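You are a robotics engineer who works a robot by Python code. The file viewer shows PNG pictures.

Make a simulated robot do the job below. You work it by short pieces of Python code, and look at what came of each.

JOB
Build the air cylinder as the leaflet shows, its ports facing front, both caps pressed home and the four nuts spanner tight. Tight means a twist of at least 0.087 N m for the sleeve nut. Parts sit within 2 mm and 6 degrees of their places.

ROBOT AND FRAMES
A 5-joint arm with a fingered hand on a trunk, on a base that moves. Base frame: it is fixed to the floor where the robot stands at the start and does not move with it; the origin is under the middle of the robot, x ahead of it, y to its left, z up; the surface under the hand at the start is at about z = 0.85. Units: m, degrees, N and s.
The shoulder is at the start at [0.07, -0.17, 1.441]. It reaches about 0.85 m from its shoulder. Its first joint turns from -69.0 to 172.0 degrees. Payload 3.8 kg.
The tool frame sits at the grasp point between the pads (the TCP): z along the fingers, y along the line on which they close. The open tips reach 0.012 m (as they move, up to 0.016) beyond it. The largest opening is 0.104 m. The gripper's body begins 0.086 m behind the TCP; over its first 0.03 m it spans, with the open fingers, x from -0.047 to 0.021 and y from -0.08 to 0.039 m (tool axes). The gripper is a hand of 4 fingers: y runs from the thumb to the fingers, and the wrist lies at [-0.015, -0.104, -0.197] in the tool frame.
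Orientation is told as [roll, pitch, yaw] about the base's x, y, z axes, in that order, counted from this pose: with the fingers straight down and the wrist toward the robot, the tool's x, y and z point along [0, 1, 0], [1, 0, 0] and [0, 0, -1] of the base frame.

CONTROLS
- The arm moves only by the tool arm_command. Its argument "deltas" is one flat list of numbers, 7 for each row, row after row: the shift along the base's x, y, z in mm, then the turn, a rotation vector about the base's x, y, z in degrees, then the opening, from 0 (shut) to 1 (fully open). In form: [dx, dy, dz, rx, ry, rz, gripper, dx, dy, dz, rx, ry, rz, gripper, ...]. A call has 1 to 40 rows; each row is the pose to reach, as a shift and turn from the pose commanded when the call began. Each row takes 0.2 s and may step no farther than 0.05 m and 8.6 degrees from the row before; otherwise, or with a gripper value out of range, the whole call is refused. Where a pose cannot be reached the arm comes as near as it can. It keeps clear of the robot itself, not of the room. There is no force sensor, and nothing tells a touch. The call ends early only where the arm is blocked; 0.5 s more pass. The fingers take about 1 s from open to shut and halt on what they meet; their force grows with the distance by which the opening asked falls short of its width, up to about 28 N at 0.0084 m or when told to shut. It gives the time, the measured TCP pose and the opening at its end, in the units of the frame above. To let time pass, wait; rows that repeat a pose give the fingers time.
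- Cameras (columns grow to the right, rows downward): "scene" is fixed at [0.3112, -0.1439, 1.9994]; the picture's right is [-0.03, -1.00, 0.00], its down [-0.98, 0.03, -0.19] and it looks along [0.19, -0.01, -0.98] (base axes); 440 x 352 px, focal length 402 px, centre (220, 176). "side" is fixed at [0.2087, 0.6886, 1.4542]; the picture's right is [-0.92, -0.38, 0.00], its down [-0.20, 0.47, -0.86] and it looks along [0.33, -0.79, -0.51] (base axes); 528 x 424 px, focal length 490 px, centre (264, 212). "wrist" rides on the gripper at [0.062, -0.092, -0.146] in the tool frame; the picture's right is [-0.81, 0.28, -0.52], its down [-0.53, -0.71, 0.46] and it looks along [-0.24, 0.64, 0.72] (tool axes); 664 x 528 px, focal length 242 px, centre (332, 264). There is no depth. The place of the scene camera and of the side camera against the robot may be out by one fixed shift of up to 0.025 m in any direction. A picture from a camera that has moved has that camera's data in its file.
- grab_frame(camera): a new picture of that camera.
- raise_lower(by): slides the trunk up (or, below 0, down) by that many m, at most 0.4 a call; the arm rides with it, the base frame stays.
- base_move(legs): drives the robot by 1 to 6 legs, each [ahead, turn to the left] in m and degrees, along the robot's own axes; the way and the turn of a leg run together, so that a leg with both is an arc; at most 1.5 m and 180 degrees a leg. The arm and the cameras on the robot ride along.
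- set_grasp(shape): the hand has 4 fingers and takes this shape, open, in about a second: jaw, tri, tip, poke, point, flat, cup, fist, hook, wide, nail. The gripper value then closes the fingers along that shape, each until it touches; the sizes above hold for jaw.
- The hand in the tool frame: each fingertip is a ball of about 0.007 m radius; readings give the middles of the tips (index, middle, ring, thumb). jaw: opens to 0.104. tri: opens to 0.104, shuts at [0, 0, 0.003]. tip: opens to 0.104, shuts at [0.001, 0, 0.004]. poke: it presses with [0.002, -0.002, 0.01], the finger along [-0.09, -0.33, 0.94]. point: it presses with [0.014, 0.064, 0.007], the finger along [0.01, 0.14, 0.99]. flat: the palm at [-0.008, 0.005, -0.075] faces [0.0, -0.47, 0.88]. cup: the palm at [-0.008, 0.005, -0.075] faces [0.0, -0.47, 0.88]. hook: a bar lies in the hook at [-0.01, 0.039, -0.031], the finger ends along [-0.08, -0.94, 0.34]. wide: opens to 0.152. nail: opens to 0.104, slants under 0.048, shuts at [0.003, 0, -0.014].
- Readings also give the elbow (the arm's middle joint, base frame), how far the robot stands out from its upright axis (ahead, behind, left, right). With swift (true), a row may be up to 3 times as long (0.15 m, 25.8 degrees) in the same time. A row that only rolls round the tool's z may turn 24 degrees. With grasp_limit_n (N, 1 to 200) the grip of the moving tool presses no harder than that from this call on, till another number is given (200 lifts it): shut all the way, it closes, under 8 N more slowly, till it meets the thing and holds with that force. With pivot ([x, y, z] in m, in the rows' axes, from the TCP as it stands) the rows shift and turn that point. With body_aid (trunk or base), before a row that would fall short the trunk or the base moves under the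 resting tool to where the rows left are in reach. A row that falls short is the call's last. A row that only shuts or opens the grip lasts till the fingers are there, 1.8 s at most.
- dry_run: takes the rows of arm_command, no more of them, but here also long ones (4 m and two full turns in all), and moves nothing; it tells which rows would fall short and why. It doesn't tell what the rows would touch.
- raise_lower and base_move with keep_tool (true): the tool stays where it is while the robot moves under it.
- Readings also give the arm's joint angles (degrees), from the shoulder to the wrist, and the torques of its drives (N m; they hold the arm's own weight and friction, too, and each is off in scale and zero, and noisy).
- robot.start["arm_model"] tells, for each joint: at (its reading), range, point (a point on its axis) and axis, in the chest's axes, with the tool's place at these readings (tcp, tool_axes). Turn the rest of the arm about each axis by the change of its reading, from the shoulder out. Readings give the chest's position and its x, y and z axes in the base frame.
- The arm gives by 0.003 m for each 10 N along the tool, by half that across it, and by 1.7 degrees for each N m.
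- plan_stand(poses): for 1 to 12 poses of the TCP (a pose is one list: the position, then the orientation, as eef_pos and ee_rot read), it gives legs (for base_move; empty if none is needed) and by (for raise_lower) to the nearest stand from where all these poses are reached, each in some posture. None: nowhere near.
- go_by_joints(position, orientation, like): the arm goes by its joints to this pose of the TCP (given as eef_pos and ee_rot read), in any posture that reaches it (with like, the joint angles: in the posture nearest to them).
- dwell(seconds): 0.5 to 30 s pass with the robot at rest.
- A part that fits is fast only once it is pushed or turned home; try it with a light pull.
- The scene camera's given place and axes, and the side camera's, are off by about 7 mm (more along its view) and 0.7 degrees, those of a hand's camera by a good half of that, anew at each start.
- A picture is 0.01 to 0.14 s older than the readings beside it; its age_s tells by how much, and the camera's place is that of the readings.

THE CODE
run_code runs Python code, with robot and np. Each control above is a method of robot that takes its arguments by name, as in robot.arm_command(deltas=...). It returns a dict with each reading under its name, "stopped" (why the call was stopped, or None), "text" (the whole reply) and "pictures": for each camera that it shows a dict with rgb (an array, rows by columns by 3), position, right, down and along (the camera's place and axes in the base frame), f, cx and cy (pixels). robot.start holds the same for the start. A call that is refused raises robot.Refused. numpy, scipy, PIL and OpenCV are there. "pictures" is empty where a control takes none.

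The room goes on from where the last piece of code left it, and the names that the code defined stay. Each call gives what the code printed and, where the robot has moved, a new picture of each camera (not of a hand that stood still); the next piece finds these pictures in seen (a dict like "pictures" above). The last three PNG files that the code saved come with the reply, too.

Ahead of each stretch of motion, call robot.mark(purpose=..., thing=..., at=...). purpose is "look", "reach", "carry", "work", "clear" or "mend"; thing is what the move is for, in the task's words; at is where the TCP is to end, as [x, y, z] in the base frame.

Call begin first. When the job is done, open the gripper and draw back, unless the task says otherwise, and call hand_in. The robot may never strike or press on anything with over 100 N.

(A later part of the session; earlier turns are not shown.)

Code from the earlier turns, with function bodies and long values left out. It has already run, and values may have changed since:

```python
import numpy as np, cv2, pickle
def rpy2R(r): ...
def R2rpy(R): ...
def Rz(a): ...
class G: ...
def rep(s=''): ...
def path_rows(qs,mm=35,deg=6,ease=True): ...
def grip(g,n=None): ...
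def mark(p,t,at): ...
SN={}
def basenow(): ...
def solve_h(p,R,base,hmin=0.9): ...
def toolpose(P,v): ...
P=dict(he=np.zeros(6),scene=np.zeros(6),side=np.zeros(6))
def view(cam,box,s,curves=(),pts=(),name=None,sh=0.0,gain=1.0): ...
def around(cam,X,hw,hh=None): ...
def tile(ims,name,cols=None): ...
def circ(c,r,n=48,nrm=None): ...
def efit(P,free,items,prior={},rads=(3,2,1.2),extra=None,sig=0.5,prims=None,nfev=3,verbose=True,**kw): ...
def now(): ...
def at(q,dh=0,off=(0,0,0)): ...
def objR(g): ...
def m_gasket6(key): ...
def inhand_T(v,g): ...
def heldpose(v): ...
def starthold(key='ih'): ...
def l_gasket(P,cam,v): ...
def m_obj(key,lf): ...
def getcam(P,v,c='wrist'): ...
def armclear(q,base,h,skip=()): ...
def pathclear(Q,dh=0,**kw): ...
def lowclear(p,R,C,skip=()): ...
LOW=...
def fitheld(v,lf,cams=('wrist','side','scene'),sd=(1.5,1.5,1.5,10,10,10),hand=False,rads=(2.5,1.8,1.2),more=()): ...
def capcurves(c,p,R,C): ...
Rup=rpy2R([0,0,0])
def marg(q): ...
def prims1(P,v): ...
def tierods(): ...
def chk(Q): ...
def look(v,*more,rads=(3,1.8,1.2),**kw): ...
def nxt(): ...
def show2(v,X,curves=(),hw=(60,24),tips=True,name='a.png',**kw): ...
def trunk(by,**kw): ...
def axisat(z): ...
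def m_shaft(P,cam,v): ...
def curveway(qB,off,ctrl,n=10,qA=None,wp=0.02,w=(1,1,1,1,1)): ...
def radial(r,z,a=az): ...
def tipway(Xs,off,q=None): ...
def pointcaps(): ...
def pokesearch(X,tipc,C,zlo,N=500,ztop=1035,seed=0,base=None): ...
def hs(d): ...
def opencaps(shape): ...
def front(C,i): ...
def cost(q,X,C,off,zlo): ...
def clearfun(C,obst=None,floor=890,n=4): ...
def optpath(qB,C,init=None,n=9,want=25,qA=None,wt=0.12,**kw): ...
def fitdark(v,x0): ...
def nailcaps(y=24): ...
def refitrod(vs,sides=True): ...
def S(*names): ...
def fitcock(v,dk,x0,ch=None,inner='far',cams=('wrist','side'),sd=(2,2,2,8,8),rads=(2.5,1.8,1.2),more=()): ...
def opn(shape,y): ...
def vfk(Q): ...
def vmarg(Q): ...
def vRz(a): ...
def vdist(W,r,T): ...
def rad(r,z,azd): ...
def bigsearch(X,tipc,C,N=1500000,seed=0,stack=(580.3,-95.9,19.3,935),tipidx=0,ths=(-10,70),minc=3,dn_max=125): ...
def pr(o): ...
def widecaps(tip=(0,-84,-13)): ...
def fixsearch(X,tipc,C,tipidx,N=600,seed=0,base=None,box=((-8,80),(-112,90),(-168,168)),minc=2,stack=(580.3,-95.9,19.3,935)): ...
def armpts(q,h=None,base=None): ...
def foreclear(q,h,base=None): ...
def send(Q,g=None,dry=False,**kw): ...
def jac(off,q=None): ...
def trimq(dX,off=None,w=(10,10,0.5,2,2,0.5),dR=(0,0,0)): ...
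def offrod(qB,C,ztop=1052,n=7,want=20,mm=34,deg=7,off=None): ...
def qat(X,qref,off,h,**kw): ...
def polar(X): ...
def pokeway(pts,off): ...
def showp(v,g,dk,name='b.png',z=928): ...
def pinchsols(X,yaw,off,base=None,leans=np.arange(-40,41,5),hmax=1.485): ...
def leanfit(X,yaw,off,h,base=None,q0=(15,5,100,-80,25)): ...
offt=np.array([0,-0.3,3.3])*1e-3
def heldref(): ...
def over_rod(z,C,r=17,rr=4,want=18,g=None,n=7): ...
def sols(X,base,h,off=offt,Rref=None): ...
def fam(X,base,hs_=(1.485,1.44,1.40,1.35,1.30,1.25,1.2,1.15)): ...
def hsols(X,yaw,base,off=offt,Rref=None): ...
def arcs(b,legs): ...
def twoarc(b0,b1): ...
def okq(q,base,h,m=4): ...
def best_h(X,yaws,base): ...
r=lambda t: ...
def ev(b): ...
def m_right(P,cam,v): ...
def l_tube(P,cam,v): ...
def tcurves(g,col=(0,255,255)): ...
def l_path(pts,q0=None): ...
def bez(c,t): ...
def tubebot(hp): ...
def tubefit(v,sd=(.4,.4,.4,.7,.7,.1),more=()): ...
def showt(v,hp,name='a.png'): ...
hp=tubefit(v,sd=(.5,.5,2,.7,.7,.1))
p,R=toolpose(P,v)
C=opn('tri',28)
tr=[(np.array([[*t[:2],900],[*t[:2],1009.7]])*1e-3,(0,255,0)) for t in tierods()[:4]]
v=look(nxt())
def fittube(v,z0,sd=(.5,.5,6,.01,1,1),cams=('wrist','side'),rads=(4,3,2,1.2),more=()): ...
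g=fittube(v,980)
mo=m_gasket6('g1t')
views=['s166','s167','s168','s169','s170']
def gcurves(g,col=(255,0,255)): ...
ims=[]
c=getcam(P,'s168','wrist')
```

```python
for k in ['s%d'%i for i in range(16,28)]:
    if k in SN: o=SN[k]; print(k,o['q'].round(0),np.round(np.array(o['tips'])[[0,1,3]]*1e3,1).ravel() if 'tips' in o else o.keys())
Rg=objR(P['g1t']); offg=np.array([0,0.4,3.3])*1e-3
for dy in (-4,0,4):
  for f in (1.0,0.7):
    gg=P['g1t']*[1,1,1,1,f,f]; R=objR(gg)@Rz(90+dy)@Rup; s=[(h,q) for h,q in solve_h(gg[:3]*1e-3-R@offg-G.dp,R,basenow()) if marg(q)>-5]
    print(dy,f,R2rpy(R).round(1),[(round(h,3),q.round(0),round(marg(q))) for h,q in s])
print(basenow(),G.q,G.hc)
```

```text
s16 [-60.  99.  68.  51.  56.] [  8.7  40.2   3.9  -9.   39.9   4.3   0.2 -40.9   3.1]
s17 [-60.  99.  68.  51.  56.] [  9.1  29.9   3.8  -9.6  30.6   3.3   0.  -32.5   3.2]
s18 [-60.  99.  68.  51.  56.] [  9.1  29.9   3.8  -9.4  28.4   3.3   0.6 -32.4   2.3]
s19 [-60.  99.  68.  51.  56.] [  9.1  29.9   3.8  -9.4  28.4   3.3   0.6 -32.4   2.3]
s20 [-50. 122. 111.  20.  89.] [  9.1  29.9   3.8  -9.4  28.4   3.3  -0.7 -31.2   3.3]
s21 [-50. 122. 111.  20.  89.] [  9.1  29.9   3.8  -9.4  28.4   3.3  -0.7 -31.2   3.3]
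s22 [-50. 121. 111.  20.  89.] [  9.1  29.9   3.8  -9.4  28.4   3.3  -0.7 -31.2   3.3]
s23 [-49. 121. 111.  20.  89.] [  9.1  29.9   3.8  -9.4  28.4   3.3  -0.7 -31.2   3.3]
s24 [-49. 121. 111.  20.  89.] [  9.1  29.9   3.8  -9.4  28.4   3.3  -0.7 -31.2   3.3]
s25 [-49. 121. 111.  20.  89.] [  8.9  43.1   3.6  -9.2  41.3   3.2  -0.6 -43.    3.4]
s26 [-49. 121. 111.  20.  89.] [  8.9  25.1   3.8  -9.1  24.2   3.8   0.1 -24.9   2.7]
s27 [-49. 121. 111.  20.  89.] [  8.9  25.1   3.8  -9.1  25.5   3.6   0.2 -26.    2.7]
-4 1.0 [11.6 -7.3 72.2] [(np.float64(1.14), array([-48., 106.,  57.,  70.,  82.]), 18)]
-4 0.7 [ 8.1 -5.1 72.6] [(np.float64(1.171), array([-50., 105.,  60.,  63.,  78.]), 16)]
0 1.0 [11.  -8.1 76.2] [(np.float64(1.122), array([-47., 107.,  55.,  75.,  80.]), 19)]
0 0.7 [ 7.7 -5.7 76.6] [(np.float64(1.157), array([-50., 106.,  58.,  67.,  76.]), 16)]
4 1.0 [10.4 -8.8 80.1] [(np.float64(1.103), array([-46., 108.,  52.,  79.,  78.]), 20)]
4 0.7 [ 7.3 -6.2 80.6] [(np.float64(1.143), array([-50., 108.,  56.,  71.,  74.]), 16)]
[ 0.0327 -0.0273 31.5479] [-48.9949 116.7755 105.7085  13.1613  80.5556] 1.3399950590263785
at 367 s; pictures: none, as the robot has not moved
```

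```python
LOW['g1post']=(657.4,-280,23.5,869.5); LOW['g2post']=(636.7,-362.3,23.5,873); LOW['tubepost']=(616,-445,23.5,873); LOW['spanner']=(605,-252,12,864)
gg=P['g1t']*[1,1,1,1,.92,.92]; Rt=objR(gg)@Rz(90)@Rup; Xg=P['g1t'][:3]+[0,0,0.2]
hG,qG=[(h,q) for h,q in solve_h(Xg*1e-3-Rt@offg-G.dp,G.dR.T@Rt,basenow()) if marg(q)>4][0]; print(hG,qG)
Cg=opn('tri',39); print(lowclear(at(qG,hG-G.hc),Rt,Cg),armclear(qG,basenow(),hG))
mark('reach','green gasket',Xg*1e-3); trunk(0.032)
Ctr=opn('tri',34); W=optpath(qG,Ctr,want=18,n=8); Q=path_rows(W,mm=32,deg=6); hc_,ac_=pathclear(Q,C=Ctr); print(np.array([at(q,0,offt)*1e3 for q in Q]).round(0))
if hc_>2 and chk(Q):
    send(Q,0.62); trunk(hG-G.hc+0.030); v=look(nxt()); rep(); print(G.tips*1e3)
    sd=efit(P,['g1t'],[(k,'wrist',mo) for k in views+[v]],prior=dict(g1t=(P['g1t'].copy(),[1,1,1,2,2,2])),rads=(2,1.2)); print(P['g1t'].round(2),at(G.q,0,offg)*1e3,R2rpy(now()[1]))
    show2(v,P['g1t'],gcurves(P['g1t']),hw=(80,26))
```

```text
1.1331252041421749 [-48.1276 106.9091  55.5471  72.4661  78.9613]
[(-0.1, 'rtray', 9), (7.4, 'table', 9)] (98, 'wrist', 'table')
hand (18.3, 5, 0) low 1024.5 arm (90, 'wrist', 'cage')
[[ 588.  -99. 1033.]
 [ 604. -110. 1049.]
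 [ 619. -135. 1061.]
 [ 631. -162. 1070.]
 [ 640. -190. 1078.]
 [ 648. -219. 1087.]
 [ 654. -248. 1097.]
 [ 658. -273. 1106.]
 [ 660. -284. 1110.]]
n 251 med|r| 0.13
s178 [-0.92 -0.21 -0.88  0.08  0.04  0.08] +- [0.09 0.15 0.16 0.03 0.03 0.02]
corr mm [-1.73 -3.    1.61] deg [ 0.28 -0.26  0.26]
 t373.5 p [ 0.6611 -0.2842  0.9062] rpy [10.  -7.3 76.4] w0.0625 h1.1631 base [ 0.0284 -0.0216 31.8   ] | meas-model mm [-0.9 -2.7  1.8] deg [ 0.2 -0.4  0.1]
[[  9.2  39.5   4.2]
 [ -7.9  39.2   3.6]
 [-25.   -7.5 -55.6]
 [ -0.3 -40.3   3.2]]
n 568 med|r| 0.17
[ 660.37 -283.77  871.6   -13.04   10.44    8.91] [ 659.857  -283.5462  902.7984] [10.1145 -7.3519 76.5186]
at 374 s; pictures: scene, wrist, side, a.png
```

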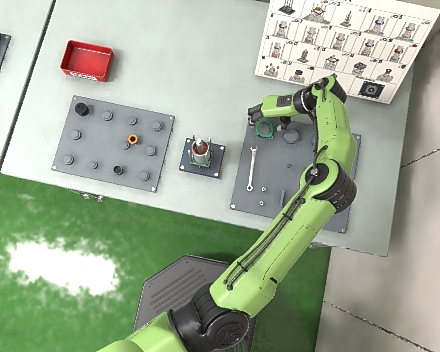

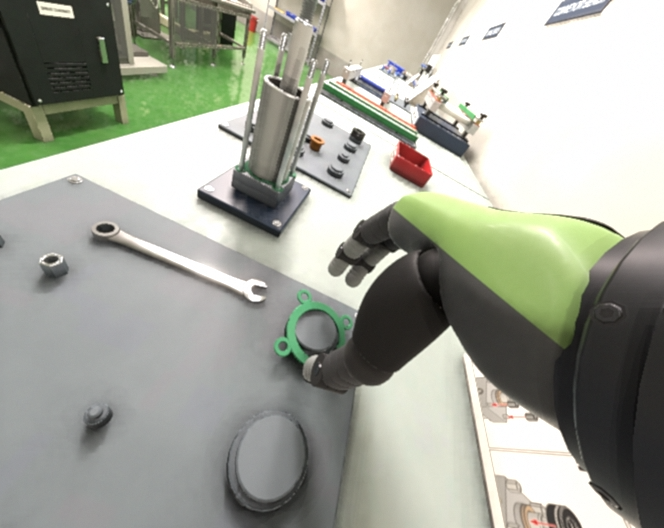

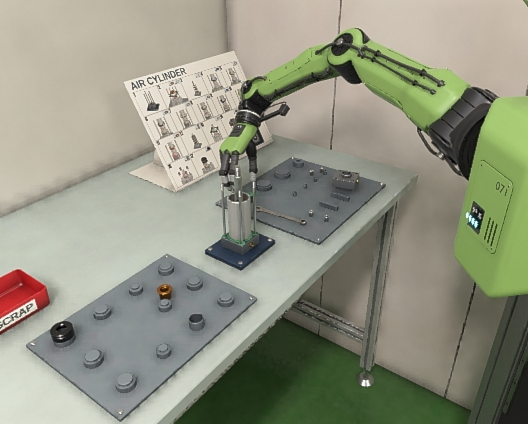

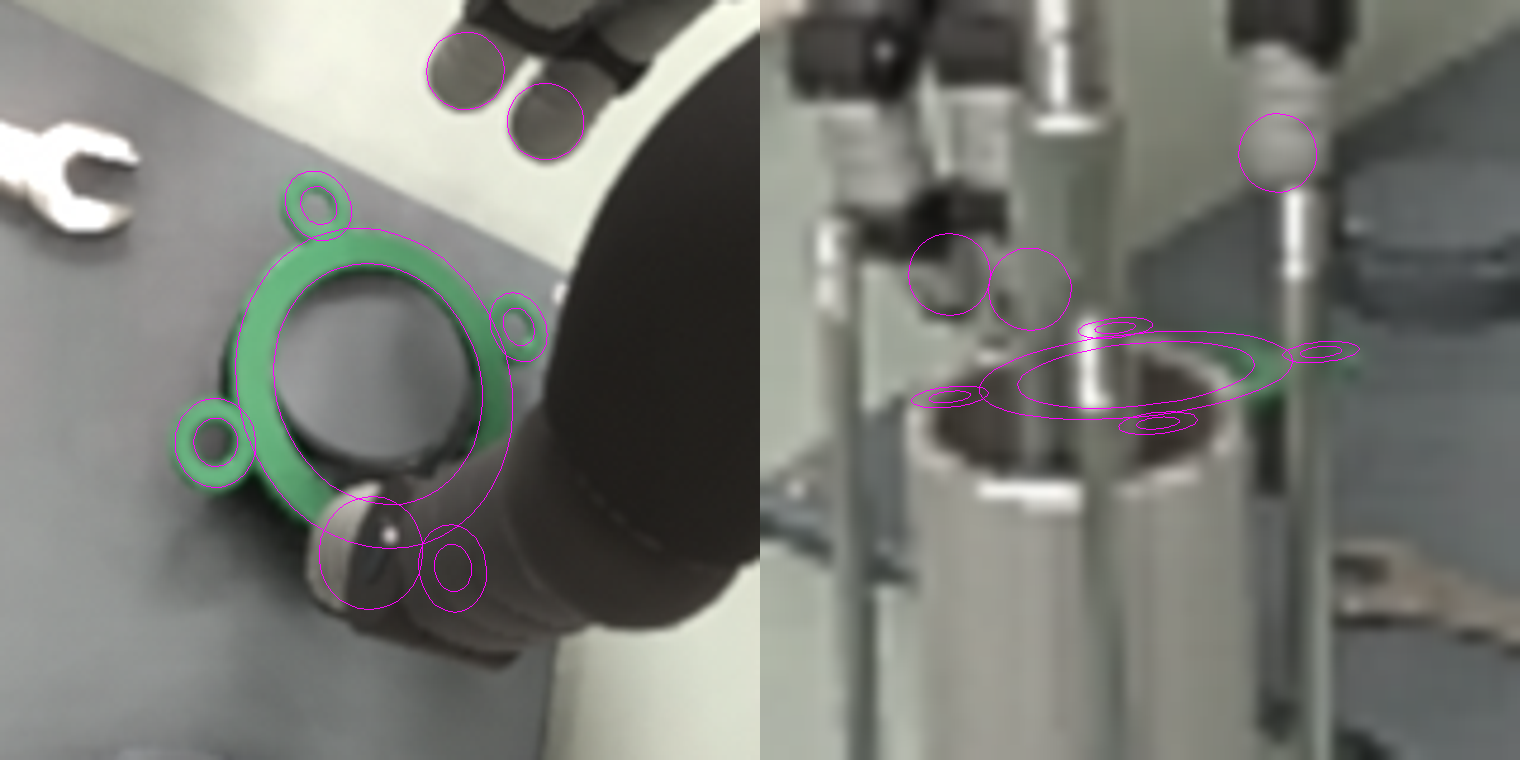

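```python
trunk((871.9-at(G.q,0,offg)[2]*1e3)*1e-3); v=look(nxt()); print(G.tips*1e3)
sd=efit(P,['g1t'],[(v,'wrist',mo)],prior=dict(g1t=(P['g1t'].copy(),[.3,.3,.3,.5,.5,.5])),rads=(2,1.2)); print(P['g1t'].round(2),at(G.q,0,offg)*1e3)
o_,R_=inhand_T(v,P['g1t']); print('in hand',o_*1e3,R_[:,2]); T=np.array([[9,31,3.8],[-9,31,3.6],[0,-32.5,3]]); print('tips above gasket plane',(T-o_*1e3)@R_[:,2])
show2(v,P['g1t'],gcurves(P['g1t']),hw=(80,26))
```

```text
n 229 med|r| 0.13
s179 [-0.36 -0.1  -0.42  0.04 -0.01  0.03] +- [0.11 0.19 0.19 0.03 0.03 0.03]
corr mm [-1.55 -2.28  1.48] deg [ 0.11 -0.38  0.22]
[[  9.2  39.5   4.2]
 [ -7.9  39.2   3.6]
 [-25.   -7.5 -55.6]
 [ -0.3 -40.3   3.2]]
n 60 med|r| 0.20
[ 660.34 -283.58  871.57  -13.09   10.22    8.85] [ 660.0098 -282.8142  871.7733]
in hand [-0.5132 -0.2869  3.3284] [-0.0175 -0.013  -0.9998]
tips above gasket plane [-1.0439 -0.529   0.7373]
at 375 s; pictures: scene, wrist, side, a.png
```

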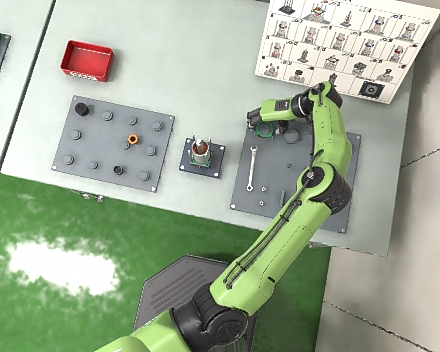

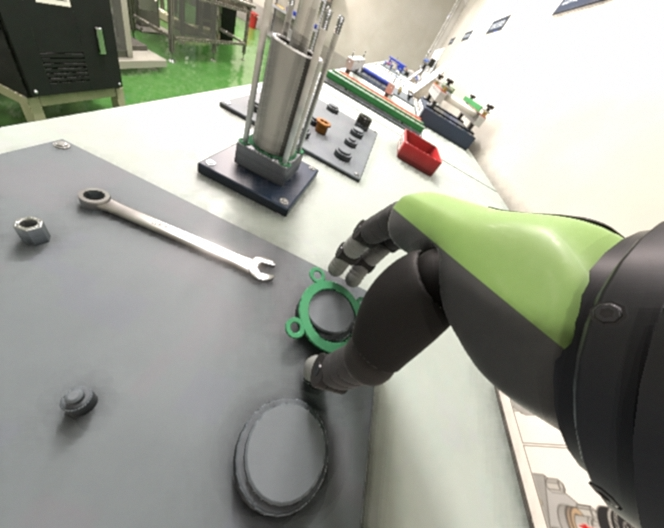

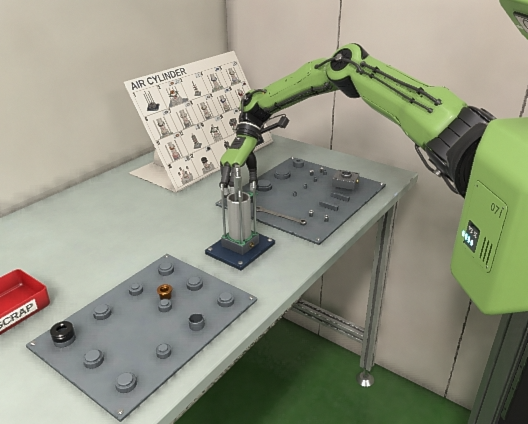

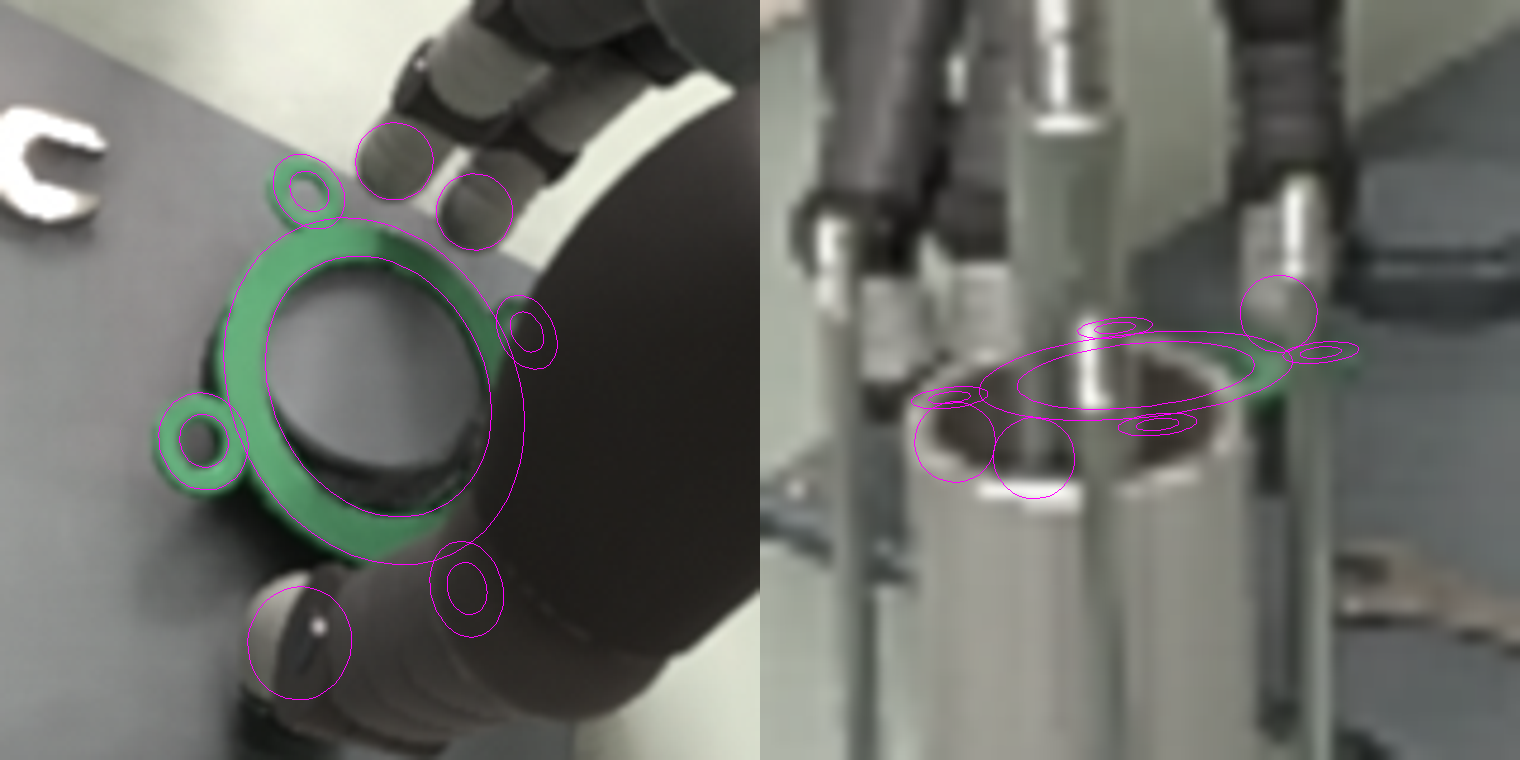

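```python
grip(0.42,2.5); v=look(nxt()); print(G.tips*1e3,G.w)
G.ho,G.hR=inhand_T(v,P['g1t']); starthold(); fitheld(v,l_gasket,cams=('wrist',),sd=(1.5,1.5,1.5,4,4,4)); hp=heldpose(v); print(G.hR[:,2])
show2(v,hp,gcurves(hp),hw=(80,26),tips=False,name='b.png')
if G.w>0.044 and G.hR[2,2]<-0.99:
    mark('carry','green gasket',[0.58,-0.096,0.99]); trunk(0.04); v=look(nxt()); print(G.tips*1e3,G.w); fitheld(v,l_gasket,cams=('wrist','side'),sd=(1.5,1.5,1.5,4,4,4)); hp=heldpose(v); G.vup=v; print(G.hR[:,2])
    show2(v,hp,gcurves(hp),hw=(80,26),tips=False)
```

```text
n 227 med|r| 0.16
s180 [-0.28 -0.4  -0.19  0.03  0.    0.04] +- [0.12 0.21 0.22 0.03 0.04 0.03]
corr mm [-1.69 -2.92  1.33] deg [ 0.12 -0.36  0.22]
[[  8.8  30.    3.3]
 [ -7.8  30.3   3.1]
 [-25.2  -7.3 -59.8]
 [  0.2 -32.3   2.9]] 0.0474
n 56 med|r| 0.20
ih [-0.44 -0.6   3.45 -6.95  0.84 -0.16] +- [0.26 0.59 0.95 0.85 0.85 0.34] pose [ 660.  -284.5  871.3  -13.4   17.2    8.1]
[-0.032  -0.1338 -0.9905]
n 250 med|r| 0.15
s181 [-0.53  0.54  0.36  0.09  0.06  0.03] +- [0.1  0.16 0.19 0.03 0.03 0.03]
corr mm [-1.98 -3.18  0.24] deg [ 0.22 -0.25  0.23]
[[  9.6  28.6   4.2]
 [ -7.6  28.7   3.5]
 [-25.   -7.6 -55.5]
 [ -0.2 -29.6   3. ]] 0.0446
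n 5 med|r| 0.43
ih [ 0.64  0.55  3.33 -4.    1.17 -2.46] +- [0.71 1.09 1.38 3.31 3.62 1.59] pose [ 659.  -283.4  910.6  -10.9   14.5    9.3]
[-0.0397 -0.0815 -0.9959]
at 377 s; pictures: scene, wrist, side, b.png, a.png
```

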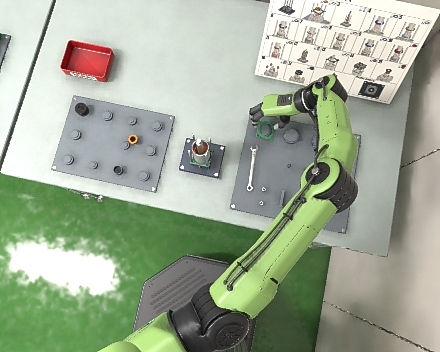

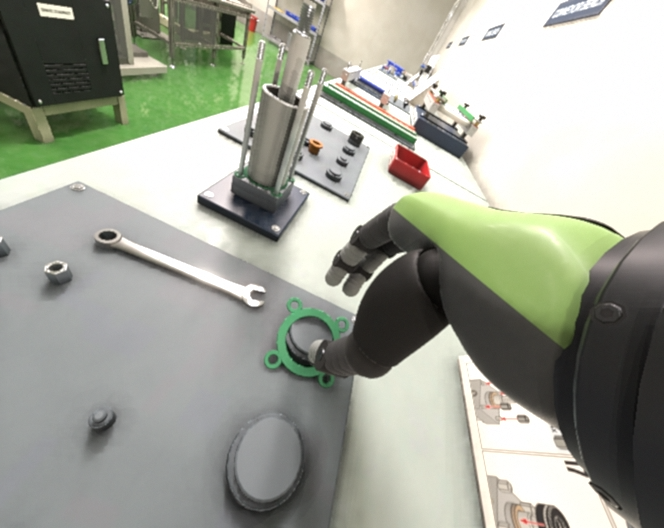

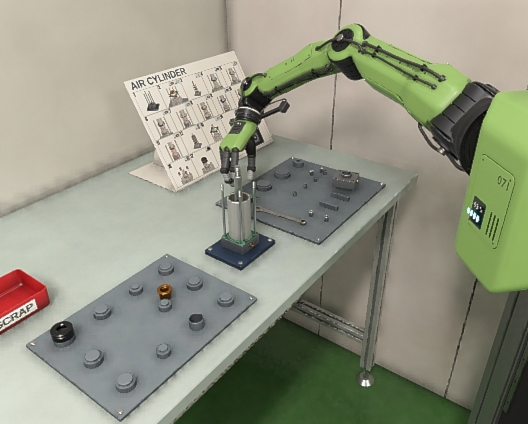

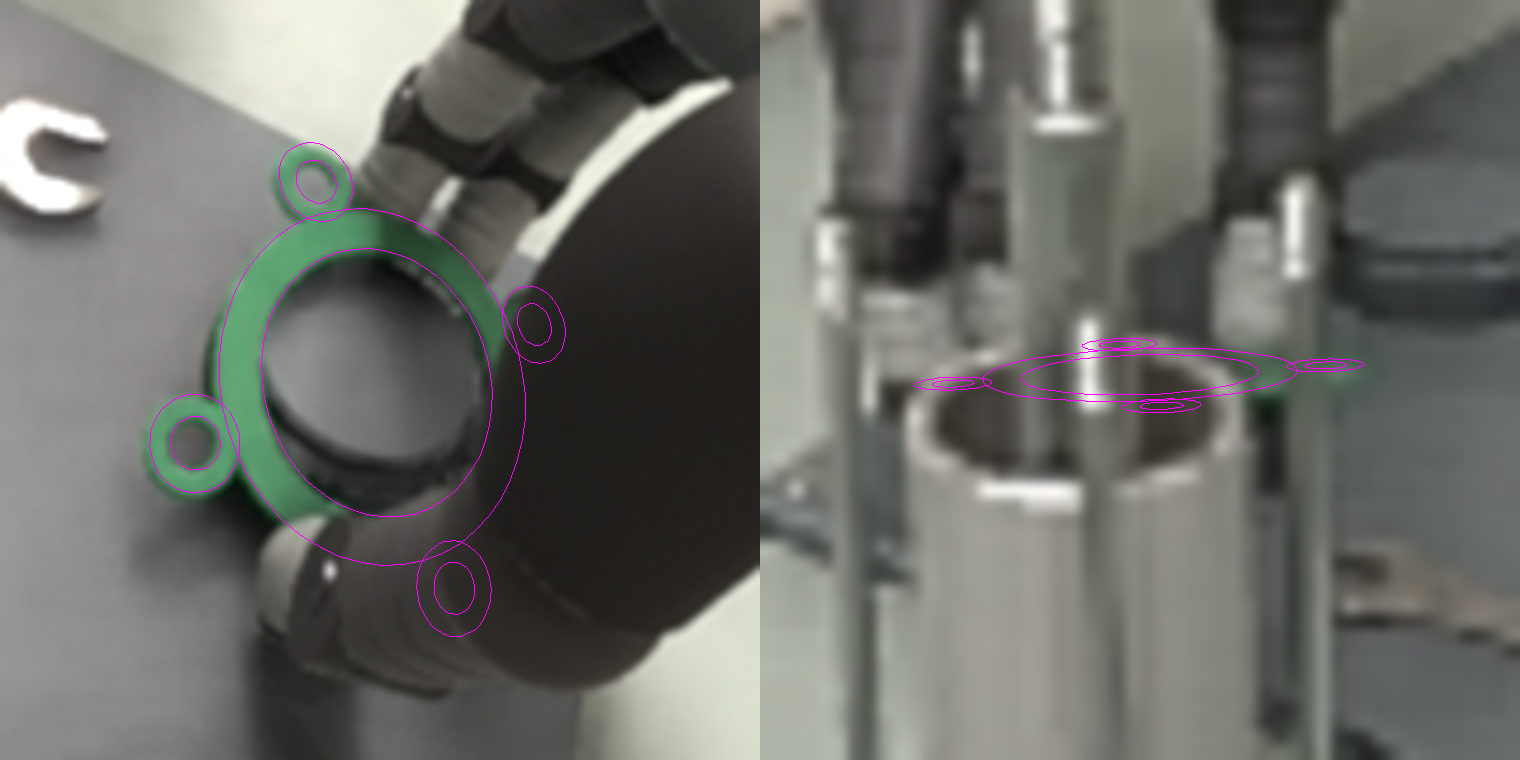

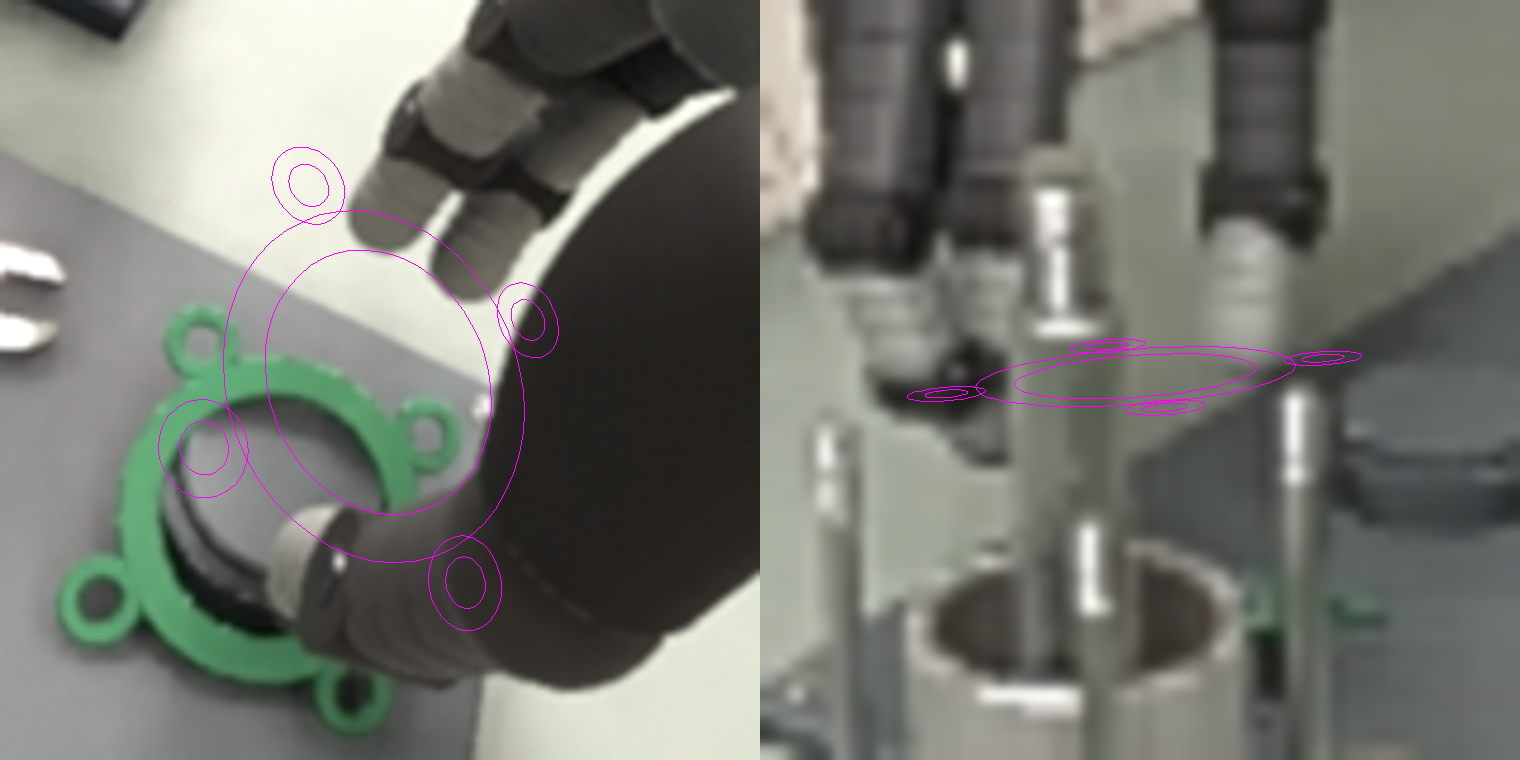

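```python
best=None
for x0 in ([657,-291,870,-14,20,0],[655,-293,868,-14,15,-5],[659,-290,871,-14,18,5]):
    P['g1t']=np.array(x0,float)
    sd=efit(P,['g1t'],[(G.v,'wrist',mo),(G.v,'scene',mo)],prior=dict(g1t=(P['g1t'].copy(),[4,4,4,10,10,10])),rads=(6,4,3,2,1.2)); print(P['g1t'].round(2),sd['g1t'].round(2))
ims=[]
for k,cn,hw in ((G.v,'wrist',55),(G.v,'scene',16)):
    c=getcam(P,k,cn); ims.append(view(c,around(c,P['g1t'][:3]*1e-3,hw),380/hw,curves=gcurves(P['g1t'])+[(circ(np.array([657.4,-280,z])*1e-3,r_*1e-3),(255,255,0)) for z,r_ in ((872.5,19.3),(869,23.3))]))
tile(ims,'a.png',2)
```

```text
n 159 med|r| 0.15
[ 656.5  -287.08  870.63  -10.13   19.88   -3.21] [0.1  0.15 0.33 0.21 0.67 0.65]
n 159 med|r| 0.15
[ 656.5  -287.08  870.62  -10.12   19.91   -3.19] [0.1  0.15 0.33 0.21 0.67 0.65]
n 159 med|r| 0.15
[ 656.51 -287.07  870.61  -10.12   19.94   -3.15] [0.1  0.15 0.33 0.21 0.67 0.65]
at 377 s; pictures: a.png
```

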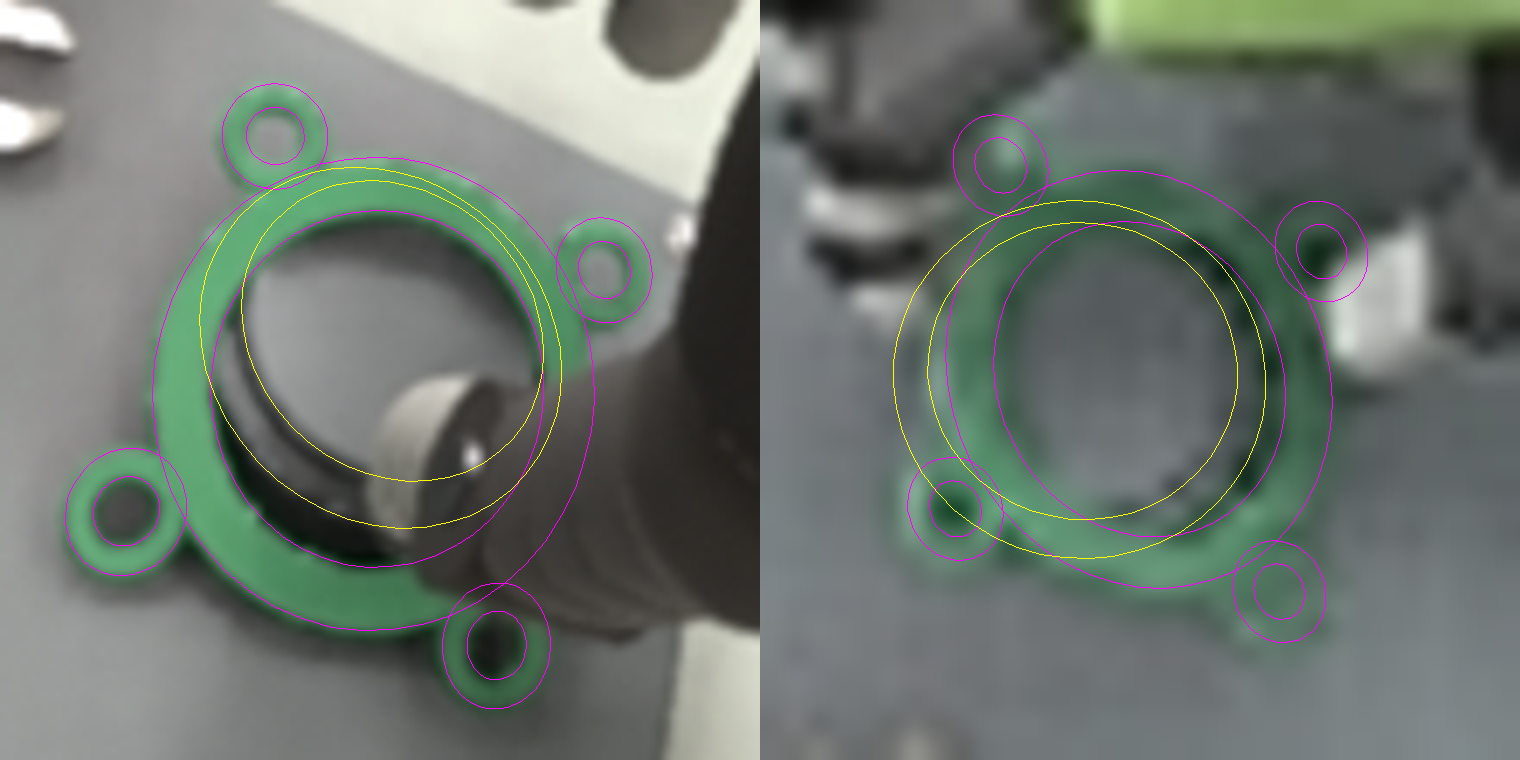

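```python
G.g1t=P['g1t'].copy(); ims=[]
for k in ('s16','s17','s19','s21'):
    p,R=toolpose(P,k); x0=(p+R@np.array([0,-0.001,0.003]))*1e3
    P['t6']=np.r_[x0,R2rpy(R)[2]-90,0,0]; m6=m_gasket6('t6')
    cams=[(k,'wrist',m6)]+([(k,'side',m6)] if k=='s21' else [])
    sd=efit(P,['t6'],cams,prior=dict(t6=(P['t6'].copy(),[3,3,3,5,6,6])),rads=(4,3,2,1.2),verbose=False); o_,R_=inhand_T(k,P['t6'])
    zat=lambda x,y: o_[2]*1e3-((x-o_[0]*1e3)*R_[0,2]+(y-o_[1]*1e3)*R_[1,2])/R_[2,2]
    print(k,P['t6'].round(1),'ih',(o_*1e3).round(2),R_[:,2].round(3),'plane z at index/middle/thumb',np.round([zat(7,24),zat(-7,24),zat(0,-27)],2),sd['t6'].round(2))
    c=getcam(P,k,'wrist'); ims.append(view(c,(270,250,390,390),3.1))
for k in ('s179','s180'):
    c=getcam(P,k,'wrist'); ims.append(view(c,(270,250,390,390),3.1))
tile(ims,'a.png',3)
```

```text
s16 [ 636.5 -362.2  870.2  -14.2   -0.2    0.7] ih [ 0.15 -0.96  0.91] [-0.01   0.007 -1.   ] plane z at index/middle/thumb [1.01 1.15 0.74] [0.44 0.55 1.07 0.29 0.75 0.65]
s17 [ 637.2 -360.9  869.6  -13.5    1.     0.1] ih [-0.54  0.78  1.25] [-0.005 -0.018 -1.   ] plane z at index/middle/thumb [0.78 0.85 1.76] [0.59 0.77 1.39 0.37 0.98 0.75]
s19 [ 637.7 -359.2  895.5  -11.7   -0.5  -13.3] ih [-0.47  2.33 -0.26] [ 0.227 -0.051 -0.973] plane z at index/middle/thumb [ 0.35 -2.92  1.38] [0.59 0.74 1.39 0.33 1.11 1.05]
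s21 [ 580.2  -97.1 1027.6  -14.    -2.    -0.1] ih [ 0.01  1.02 -2.72] [ 0.248 -0.016 -0.969] plane z at index/middle/thumb [-1.3  -4.89 -2.27] [0.08 0.13 0.24 0.22 0.34 0.62]
at 377 s; pictures: a.png
```

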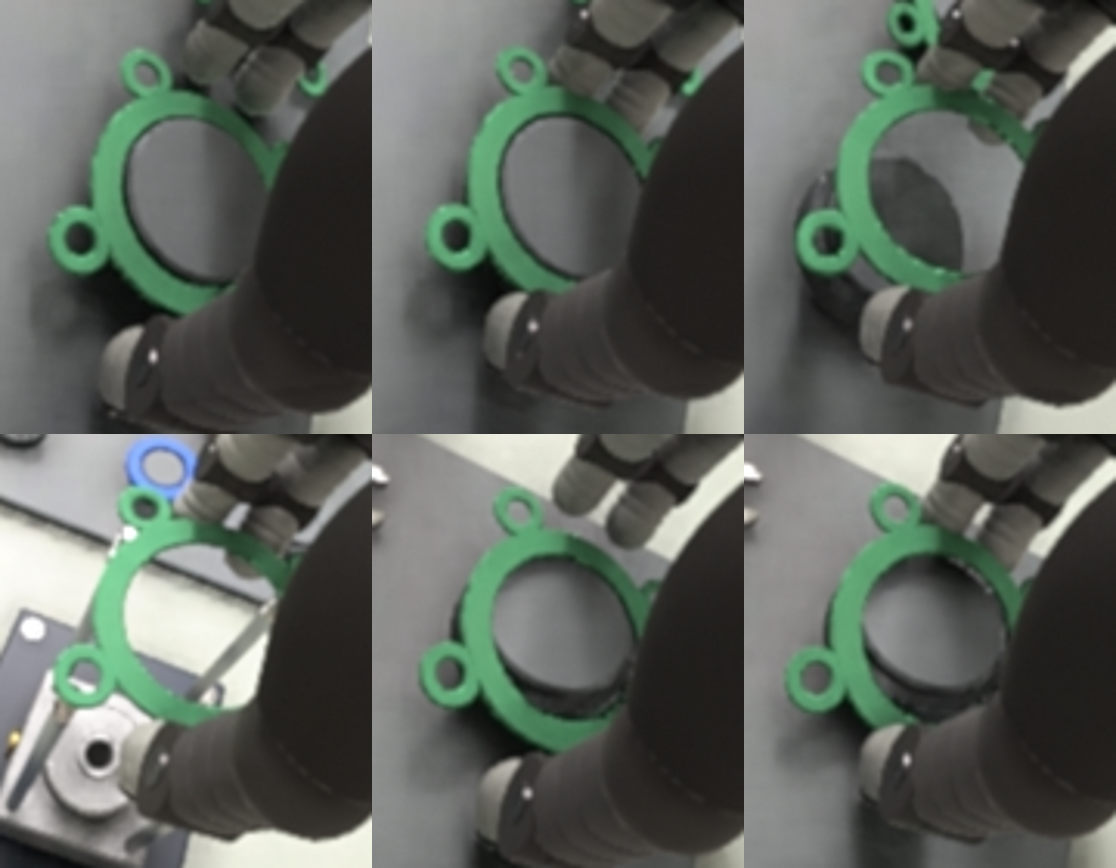

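```python
Xg=G.g1t[:3].copy(); offg=np.array([0,0.4,-0.5])*1e-3
for th in (31.55,27,22,15):
  b=np.r_[basenow()[:2],th]
  for yaw in (-10,170):
    for roll in (-5,0,5,10,15):
        R=Rz(yaw)@rpy2R([roll,0,0]); s=[(h,q) for h,q in solve_h(Xg*1e-3-R@offg,R,b) if marg(q)>0 and 1.0<h<1.49]
        if s: print(th,yaw,roll,[(round(h,3),q.round(0),round(marg(q)),armclear(q,b,h)[0]) for h,q in s])
```

```text
31.55 -10 5 [(np.float64(1.306), array([-64., 107.,  94., -26., 145.]), 2, 70)]
31.55 -10 10 [(np.float64(1.299), array([-58., 100.,  94., -21., 140.]), 8, 83)]
31.55 -10 15 [(np.float64(1.296), array([-54.,  93.,  92., -16., 135.]), 12, 97)]
27 -10 5 [(np.float64(1.29), array([-66., 116.,  95., -25., 150.]), 0, 70)]
27 -10 10 [(np.float64(1.276), array([-59., 109.,  96., -21., 145.]), 7, 83)]
27 -10 15 [(np.float64(1.268), array([-55., 103.,  95., -17., 141.]), 11, 97)]
22 -10 10 [(np.float64(1.253), array([-60., 119.,  97., -21., 151.]), 6, 83)]
22 -10 15 [(np.float64(1.238), array([-55., 113.,  97., -16., 147.]), 11, 97)]
15 -10 10 [(np.float64(1.219), array([-59., 132.,  98., -18., 158.]), 7, 83)]
15 -10 15 [(np.float64(1.194), array([-54., 127.,  99., -14., 156.]), 12, 97)]
at 377 s; pictures: none, as the robot has not moved
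```

```python
Rt=Rz(-10)@rpy2R([8.5,0,0]); offg=np.array([0,0.2,0.6])*1e-3
hG,qG=[(h,q) for h,q in solve_h(Xg*1e-3-Rt@offg-G.dp,G.dR.T@Rt,basenow()) if marg(q)>2][0]; print(hG,qG,marg(qG))
Cg=opn('tri',39); print(lowclear(at(qG,hG-G.hc),Rt,Cg),armclear(qG,basenow(),hG)); T=np.array([[9,31,3.8],[-9,31,3.6],[0,-32.5,3]]); print((at(qG,hG-G.hc)*1e3+T@Rt.T).round(1))
mark('mend','green gasket',Xg*1e-3); trunk(hG+0.035-G.hc)
W=optpath(qG,Cg,want=18,n=8,floor=875); Q=path_rows(W,mm=32,deg=7.5); hc_,ac_=pathclear(Q,C=Cg); print(np.array([at(q,0,offt)*1e3 for q in Q]).round(0)[::2])
if hc_>10 and ac_>10 and chk(Q):
    send(Q,np.minimum(0.62,G.g+0.05*np.arange(1,len(Q)+1))); v=look(nxt()); rep(); print(G.tips*1e3); P['g1t']=G.g1t.copy()
    sd=efit(P,['g1t'],[(k,'wrist',mo) for k in ('s181',v)],prior=dict(g1t=(P['g1t'].copy(),[1,1,1,2,2,2])),rads=(3,2,1.2)); print(P['g1t'].round(2),at(G.q,0,offg)*1e3,R2rpy(now()[1]))
    show2(v,P['g1t'],gcurves(P['g1t']),hw=(80,26))
```

```text
1.3003307548266325 [-61.0883 103.3642  93.9404 -22.7387 143.1274] 4.91173674419251
[(-0.4, 'rtray', 3), (7.1, 'table', 3)] (75, 'cam', 'cage')
[[ 688.5 -283.2  868.8]
 [ 685.4 -300.8  866.3]
 [ 624.4 -281.   868.2]]
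hand (102.2, 3, 17) low 894.1 arm (76, 'cam', 'cage')
[[ 661. -283. 1066.]
 [ 666. -280. 1033.]
 [ 671. -277. 1000.]
 [ 673. -276.  969.]
 [ 673. -277.  942.]
 [ 668. -280.  919.]
 [ 659. -285.  905.]]
n 63 med|r| 0.05
s182 [-0.52 -0.39 -0.34  0.02  0.   -0.07] +- [0.17 0.11 0.21 0.05 0.09 0.04]
corr mm [-1.61 -3.9   2.62] deg [-0.02 -0.14  0.02]
 t382.6 p [ 0.6569 -0.2875  0.9091] rpy [  8.2   0.  -10.2] w0.0634 h1.3353 base [ 0.0284 -0.0216 31.8   ] | meas-model mm [-1.4 -3.6  3.1] deg [-0.1 -0.2  0. ]
[[  8.5  39.3   3.9]
 [ -8.6  38.9   4.1]
 [-25.   -7.6 -55.5]
 [  0.3 -39.4   3.1]]
n 162 med|r| 0.15
[ 656.46 -287.15  870.72  -10.09   20.25   -2.98] [ 656.8658 -287.7591  907.9911] [  8.2496   0.0691 -10.208 ]
at 383 s; pictures: scene, wrist, side, a.png
```

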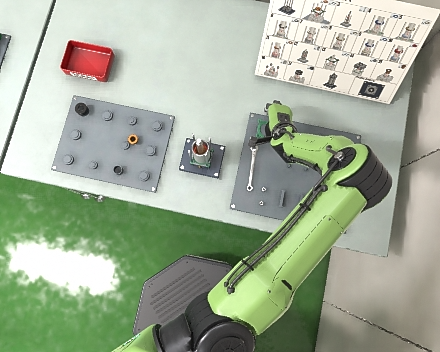

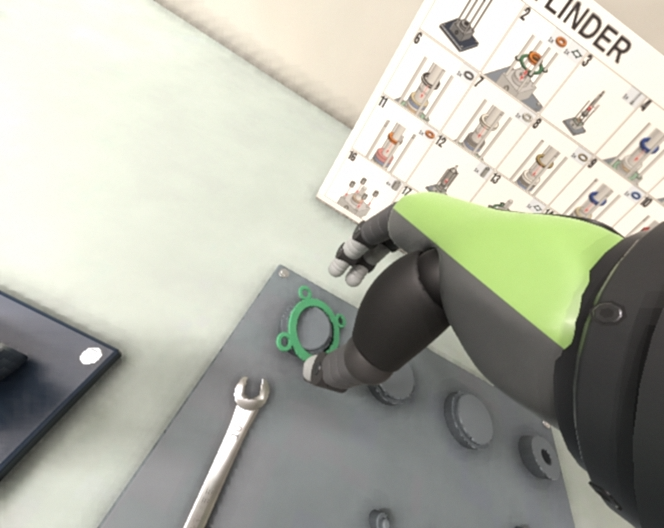

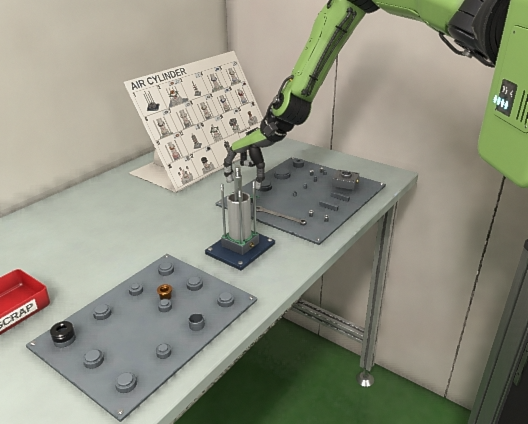

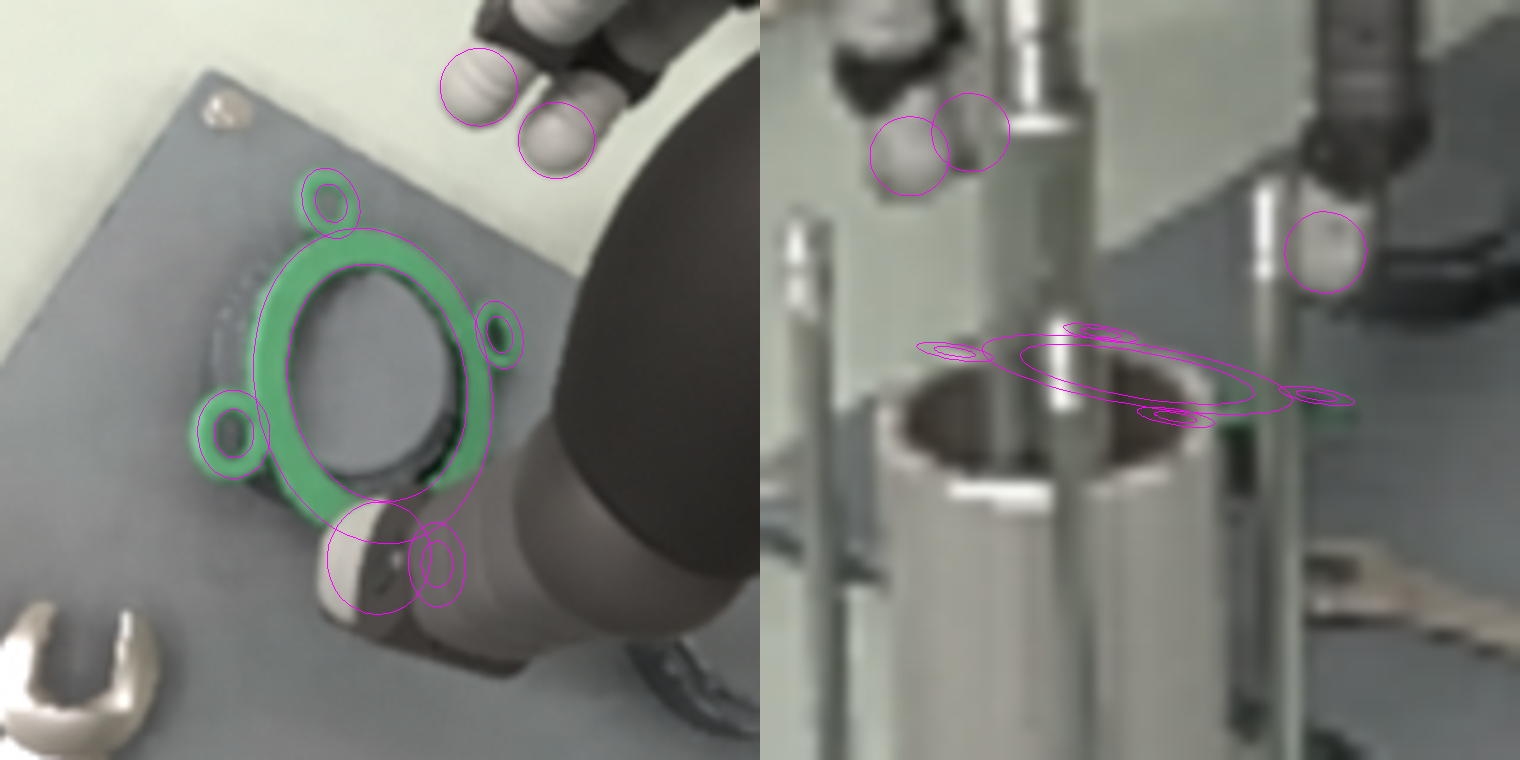

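```python
trunk((870.7-at(G.q,0,offg)[2]*1e3)*1e-3-0.001); v=look(nxt()); print(G.tips*1e3,at(G.q,0,offg)*1e3)
sd=efit(P,['g1t'],[(v,'wrist',mo)],prior=dict(g1t=(P['g1t'].copy(),[.2,.2,.2,.5,.5,.5])),rads=(2,1.2)); print(P['g1t'].round(2))
def planez(o_,R_):
    zat=lambda x,y: o_[2]*1e3-((x-o_[0]*1e3)*R_[0,2]+(y-o_[1]*1e3)*R_[1,2])/R_[2,2]
    print('ih',(o_*1e3).round(2),R_[:,2].round(3),'plane z at index/middle/thumb',np.round([zat(7,24),zat(-7,24),zat(0,-27)],2))
planez(*inhand_T(v,P['g1t'])); show2(v,P['g1t'],gcurves(P['g1t']),hw=(80,26))
```

```text
n 36 med|r| 0.10
s183 [-0.66 -1.18  0.54 -0.04 -0.03  0.03] +- [0.19 0.09 0.31 0.09 0.1  0.06]
corr mm [-1.51 -3.97  3.05] deg [-0.29 -0.32  0.13]
[[  8.5  39.3   3.9]
 [ -8.9  39.4   2.8]
 [-25.   -7.6 -55.5]
 [  0.3 -39.4   3.1]] [ 656.9306 -287.8289  870.1325]
n 60 med|r| 0.12
[ 656.4  -287.06  870.67  -10.15   20.13   -2.87]
ih [ 0.73 -0.45  0.16] [-0.213  0.015 -0.977] plane z at index/middle/thumb [-0.84  2.21 -0.07]
at 384 s; pictures: scene, wrist, side, a.png
```

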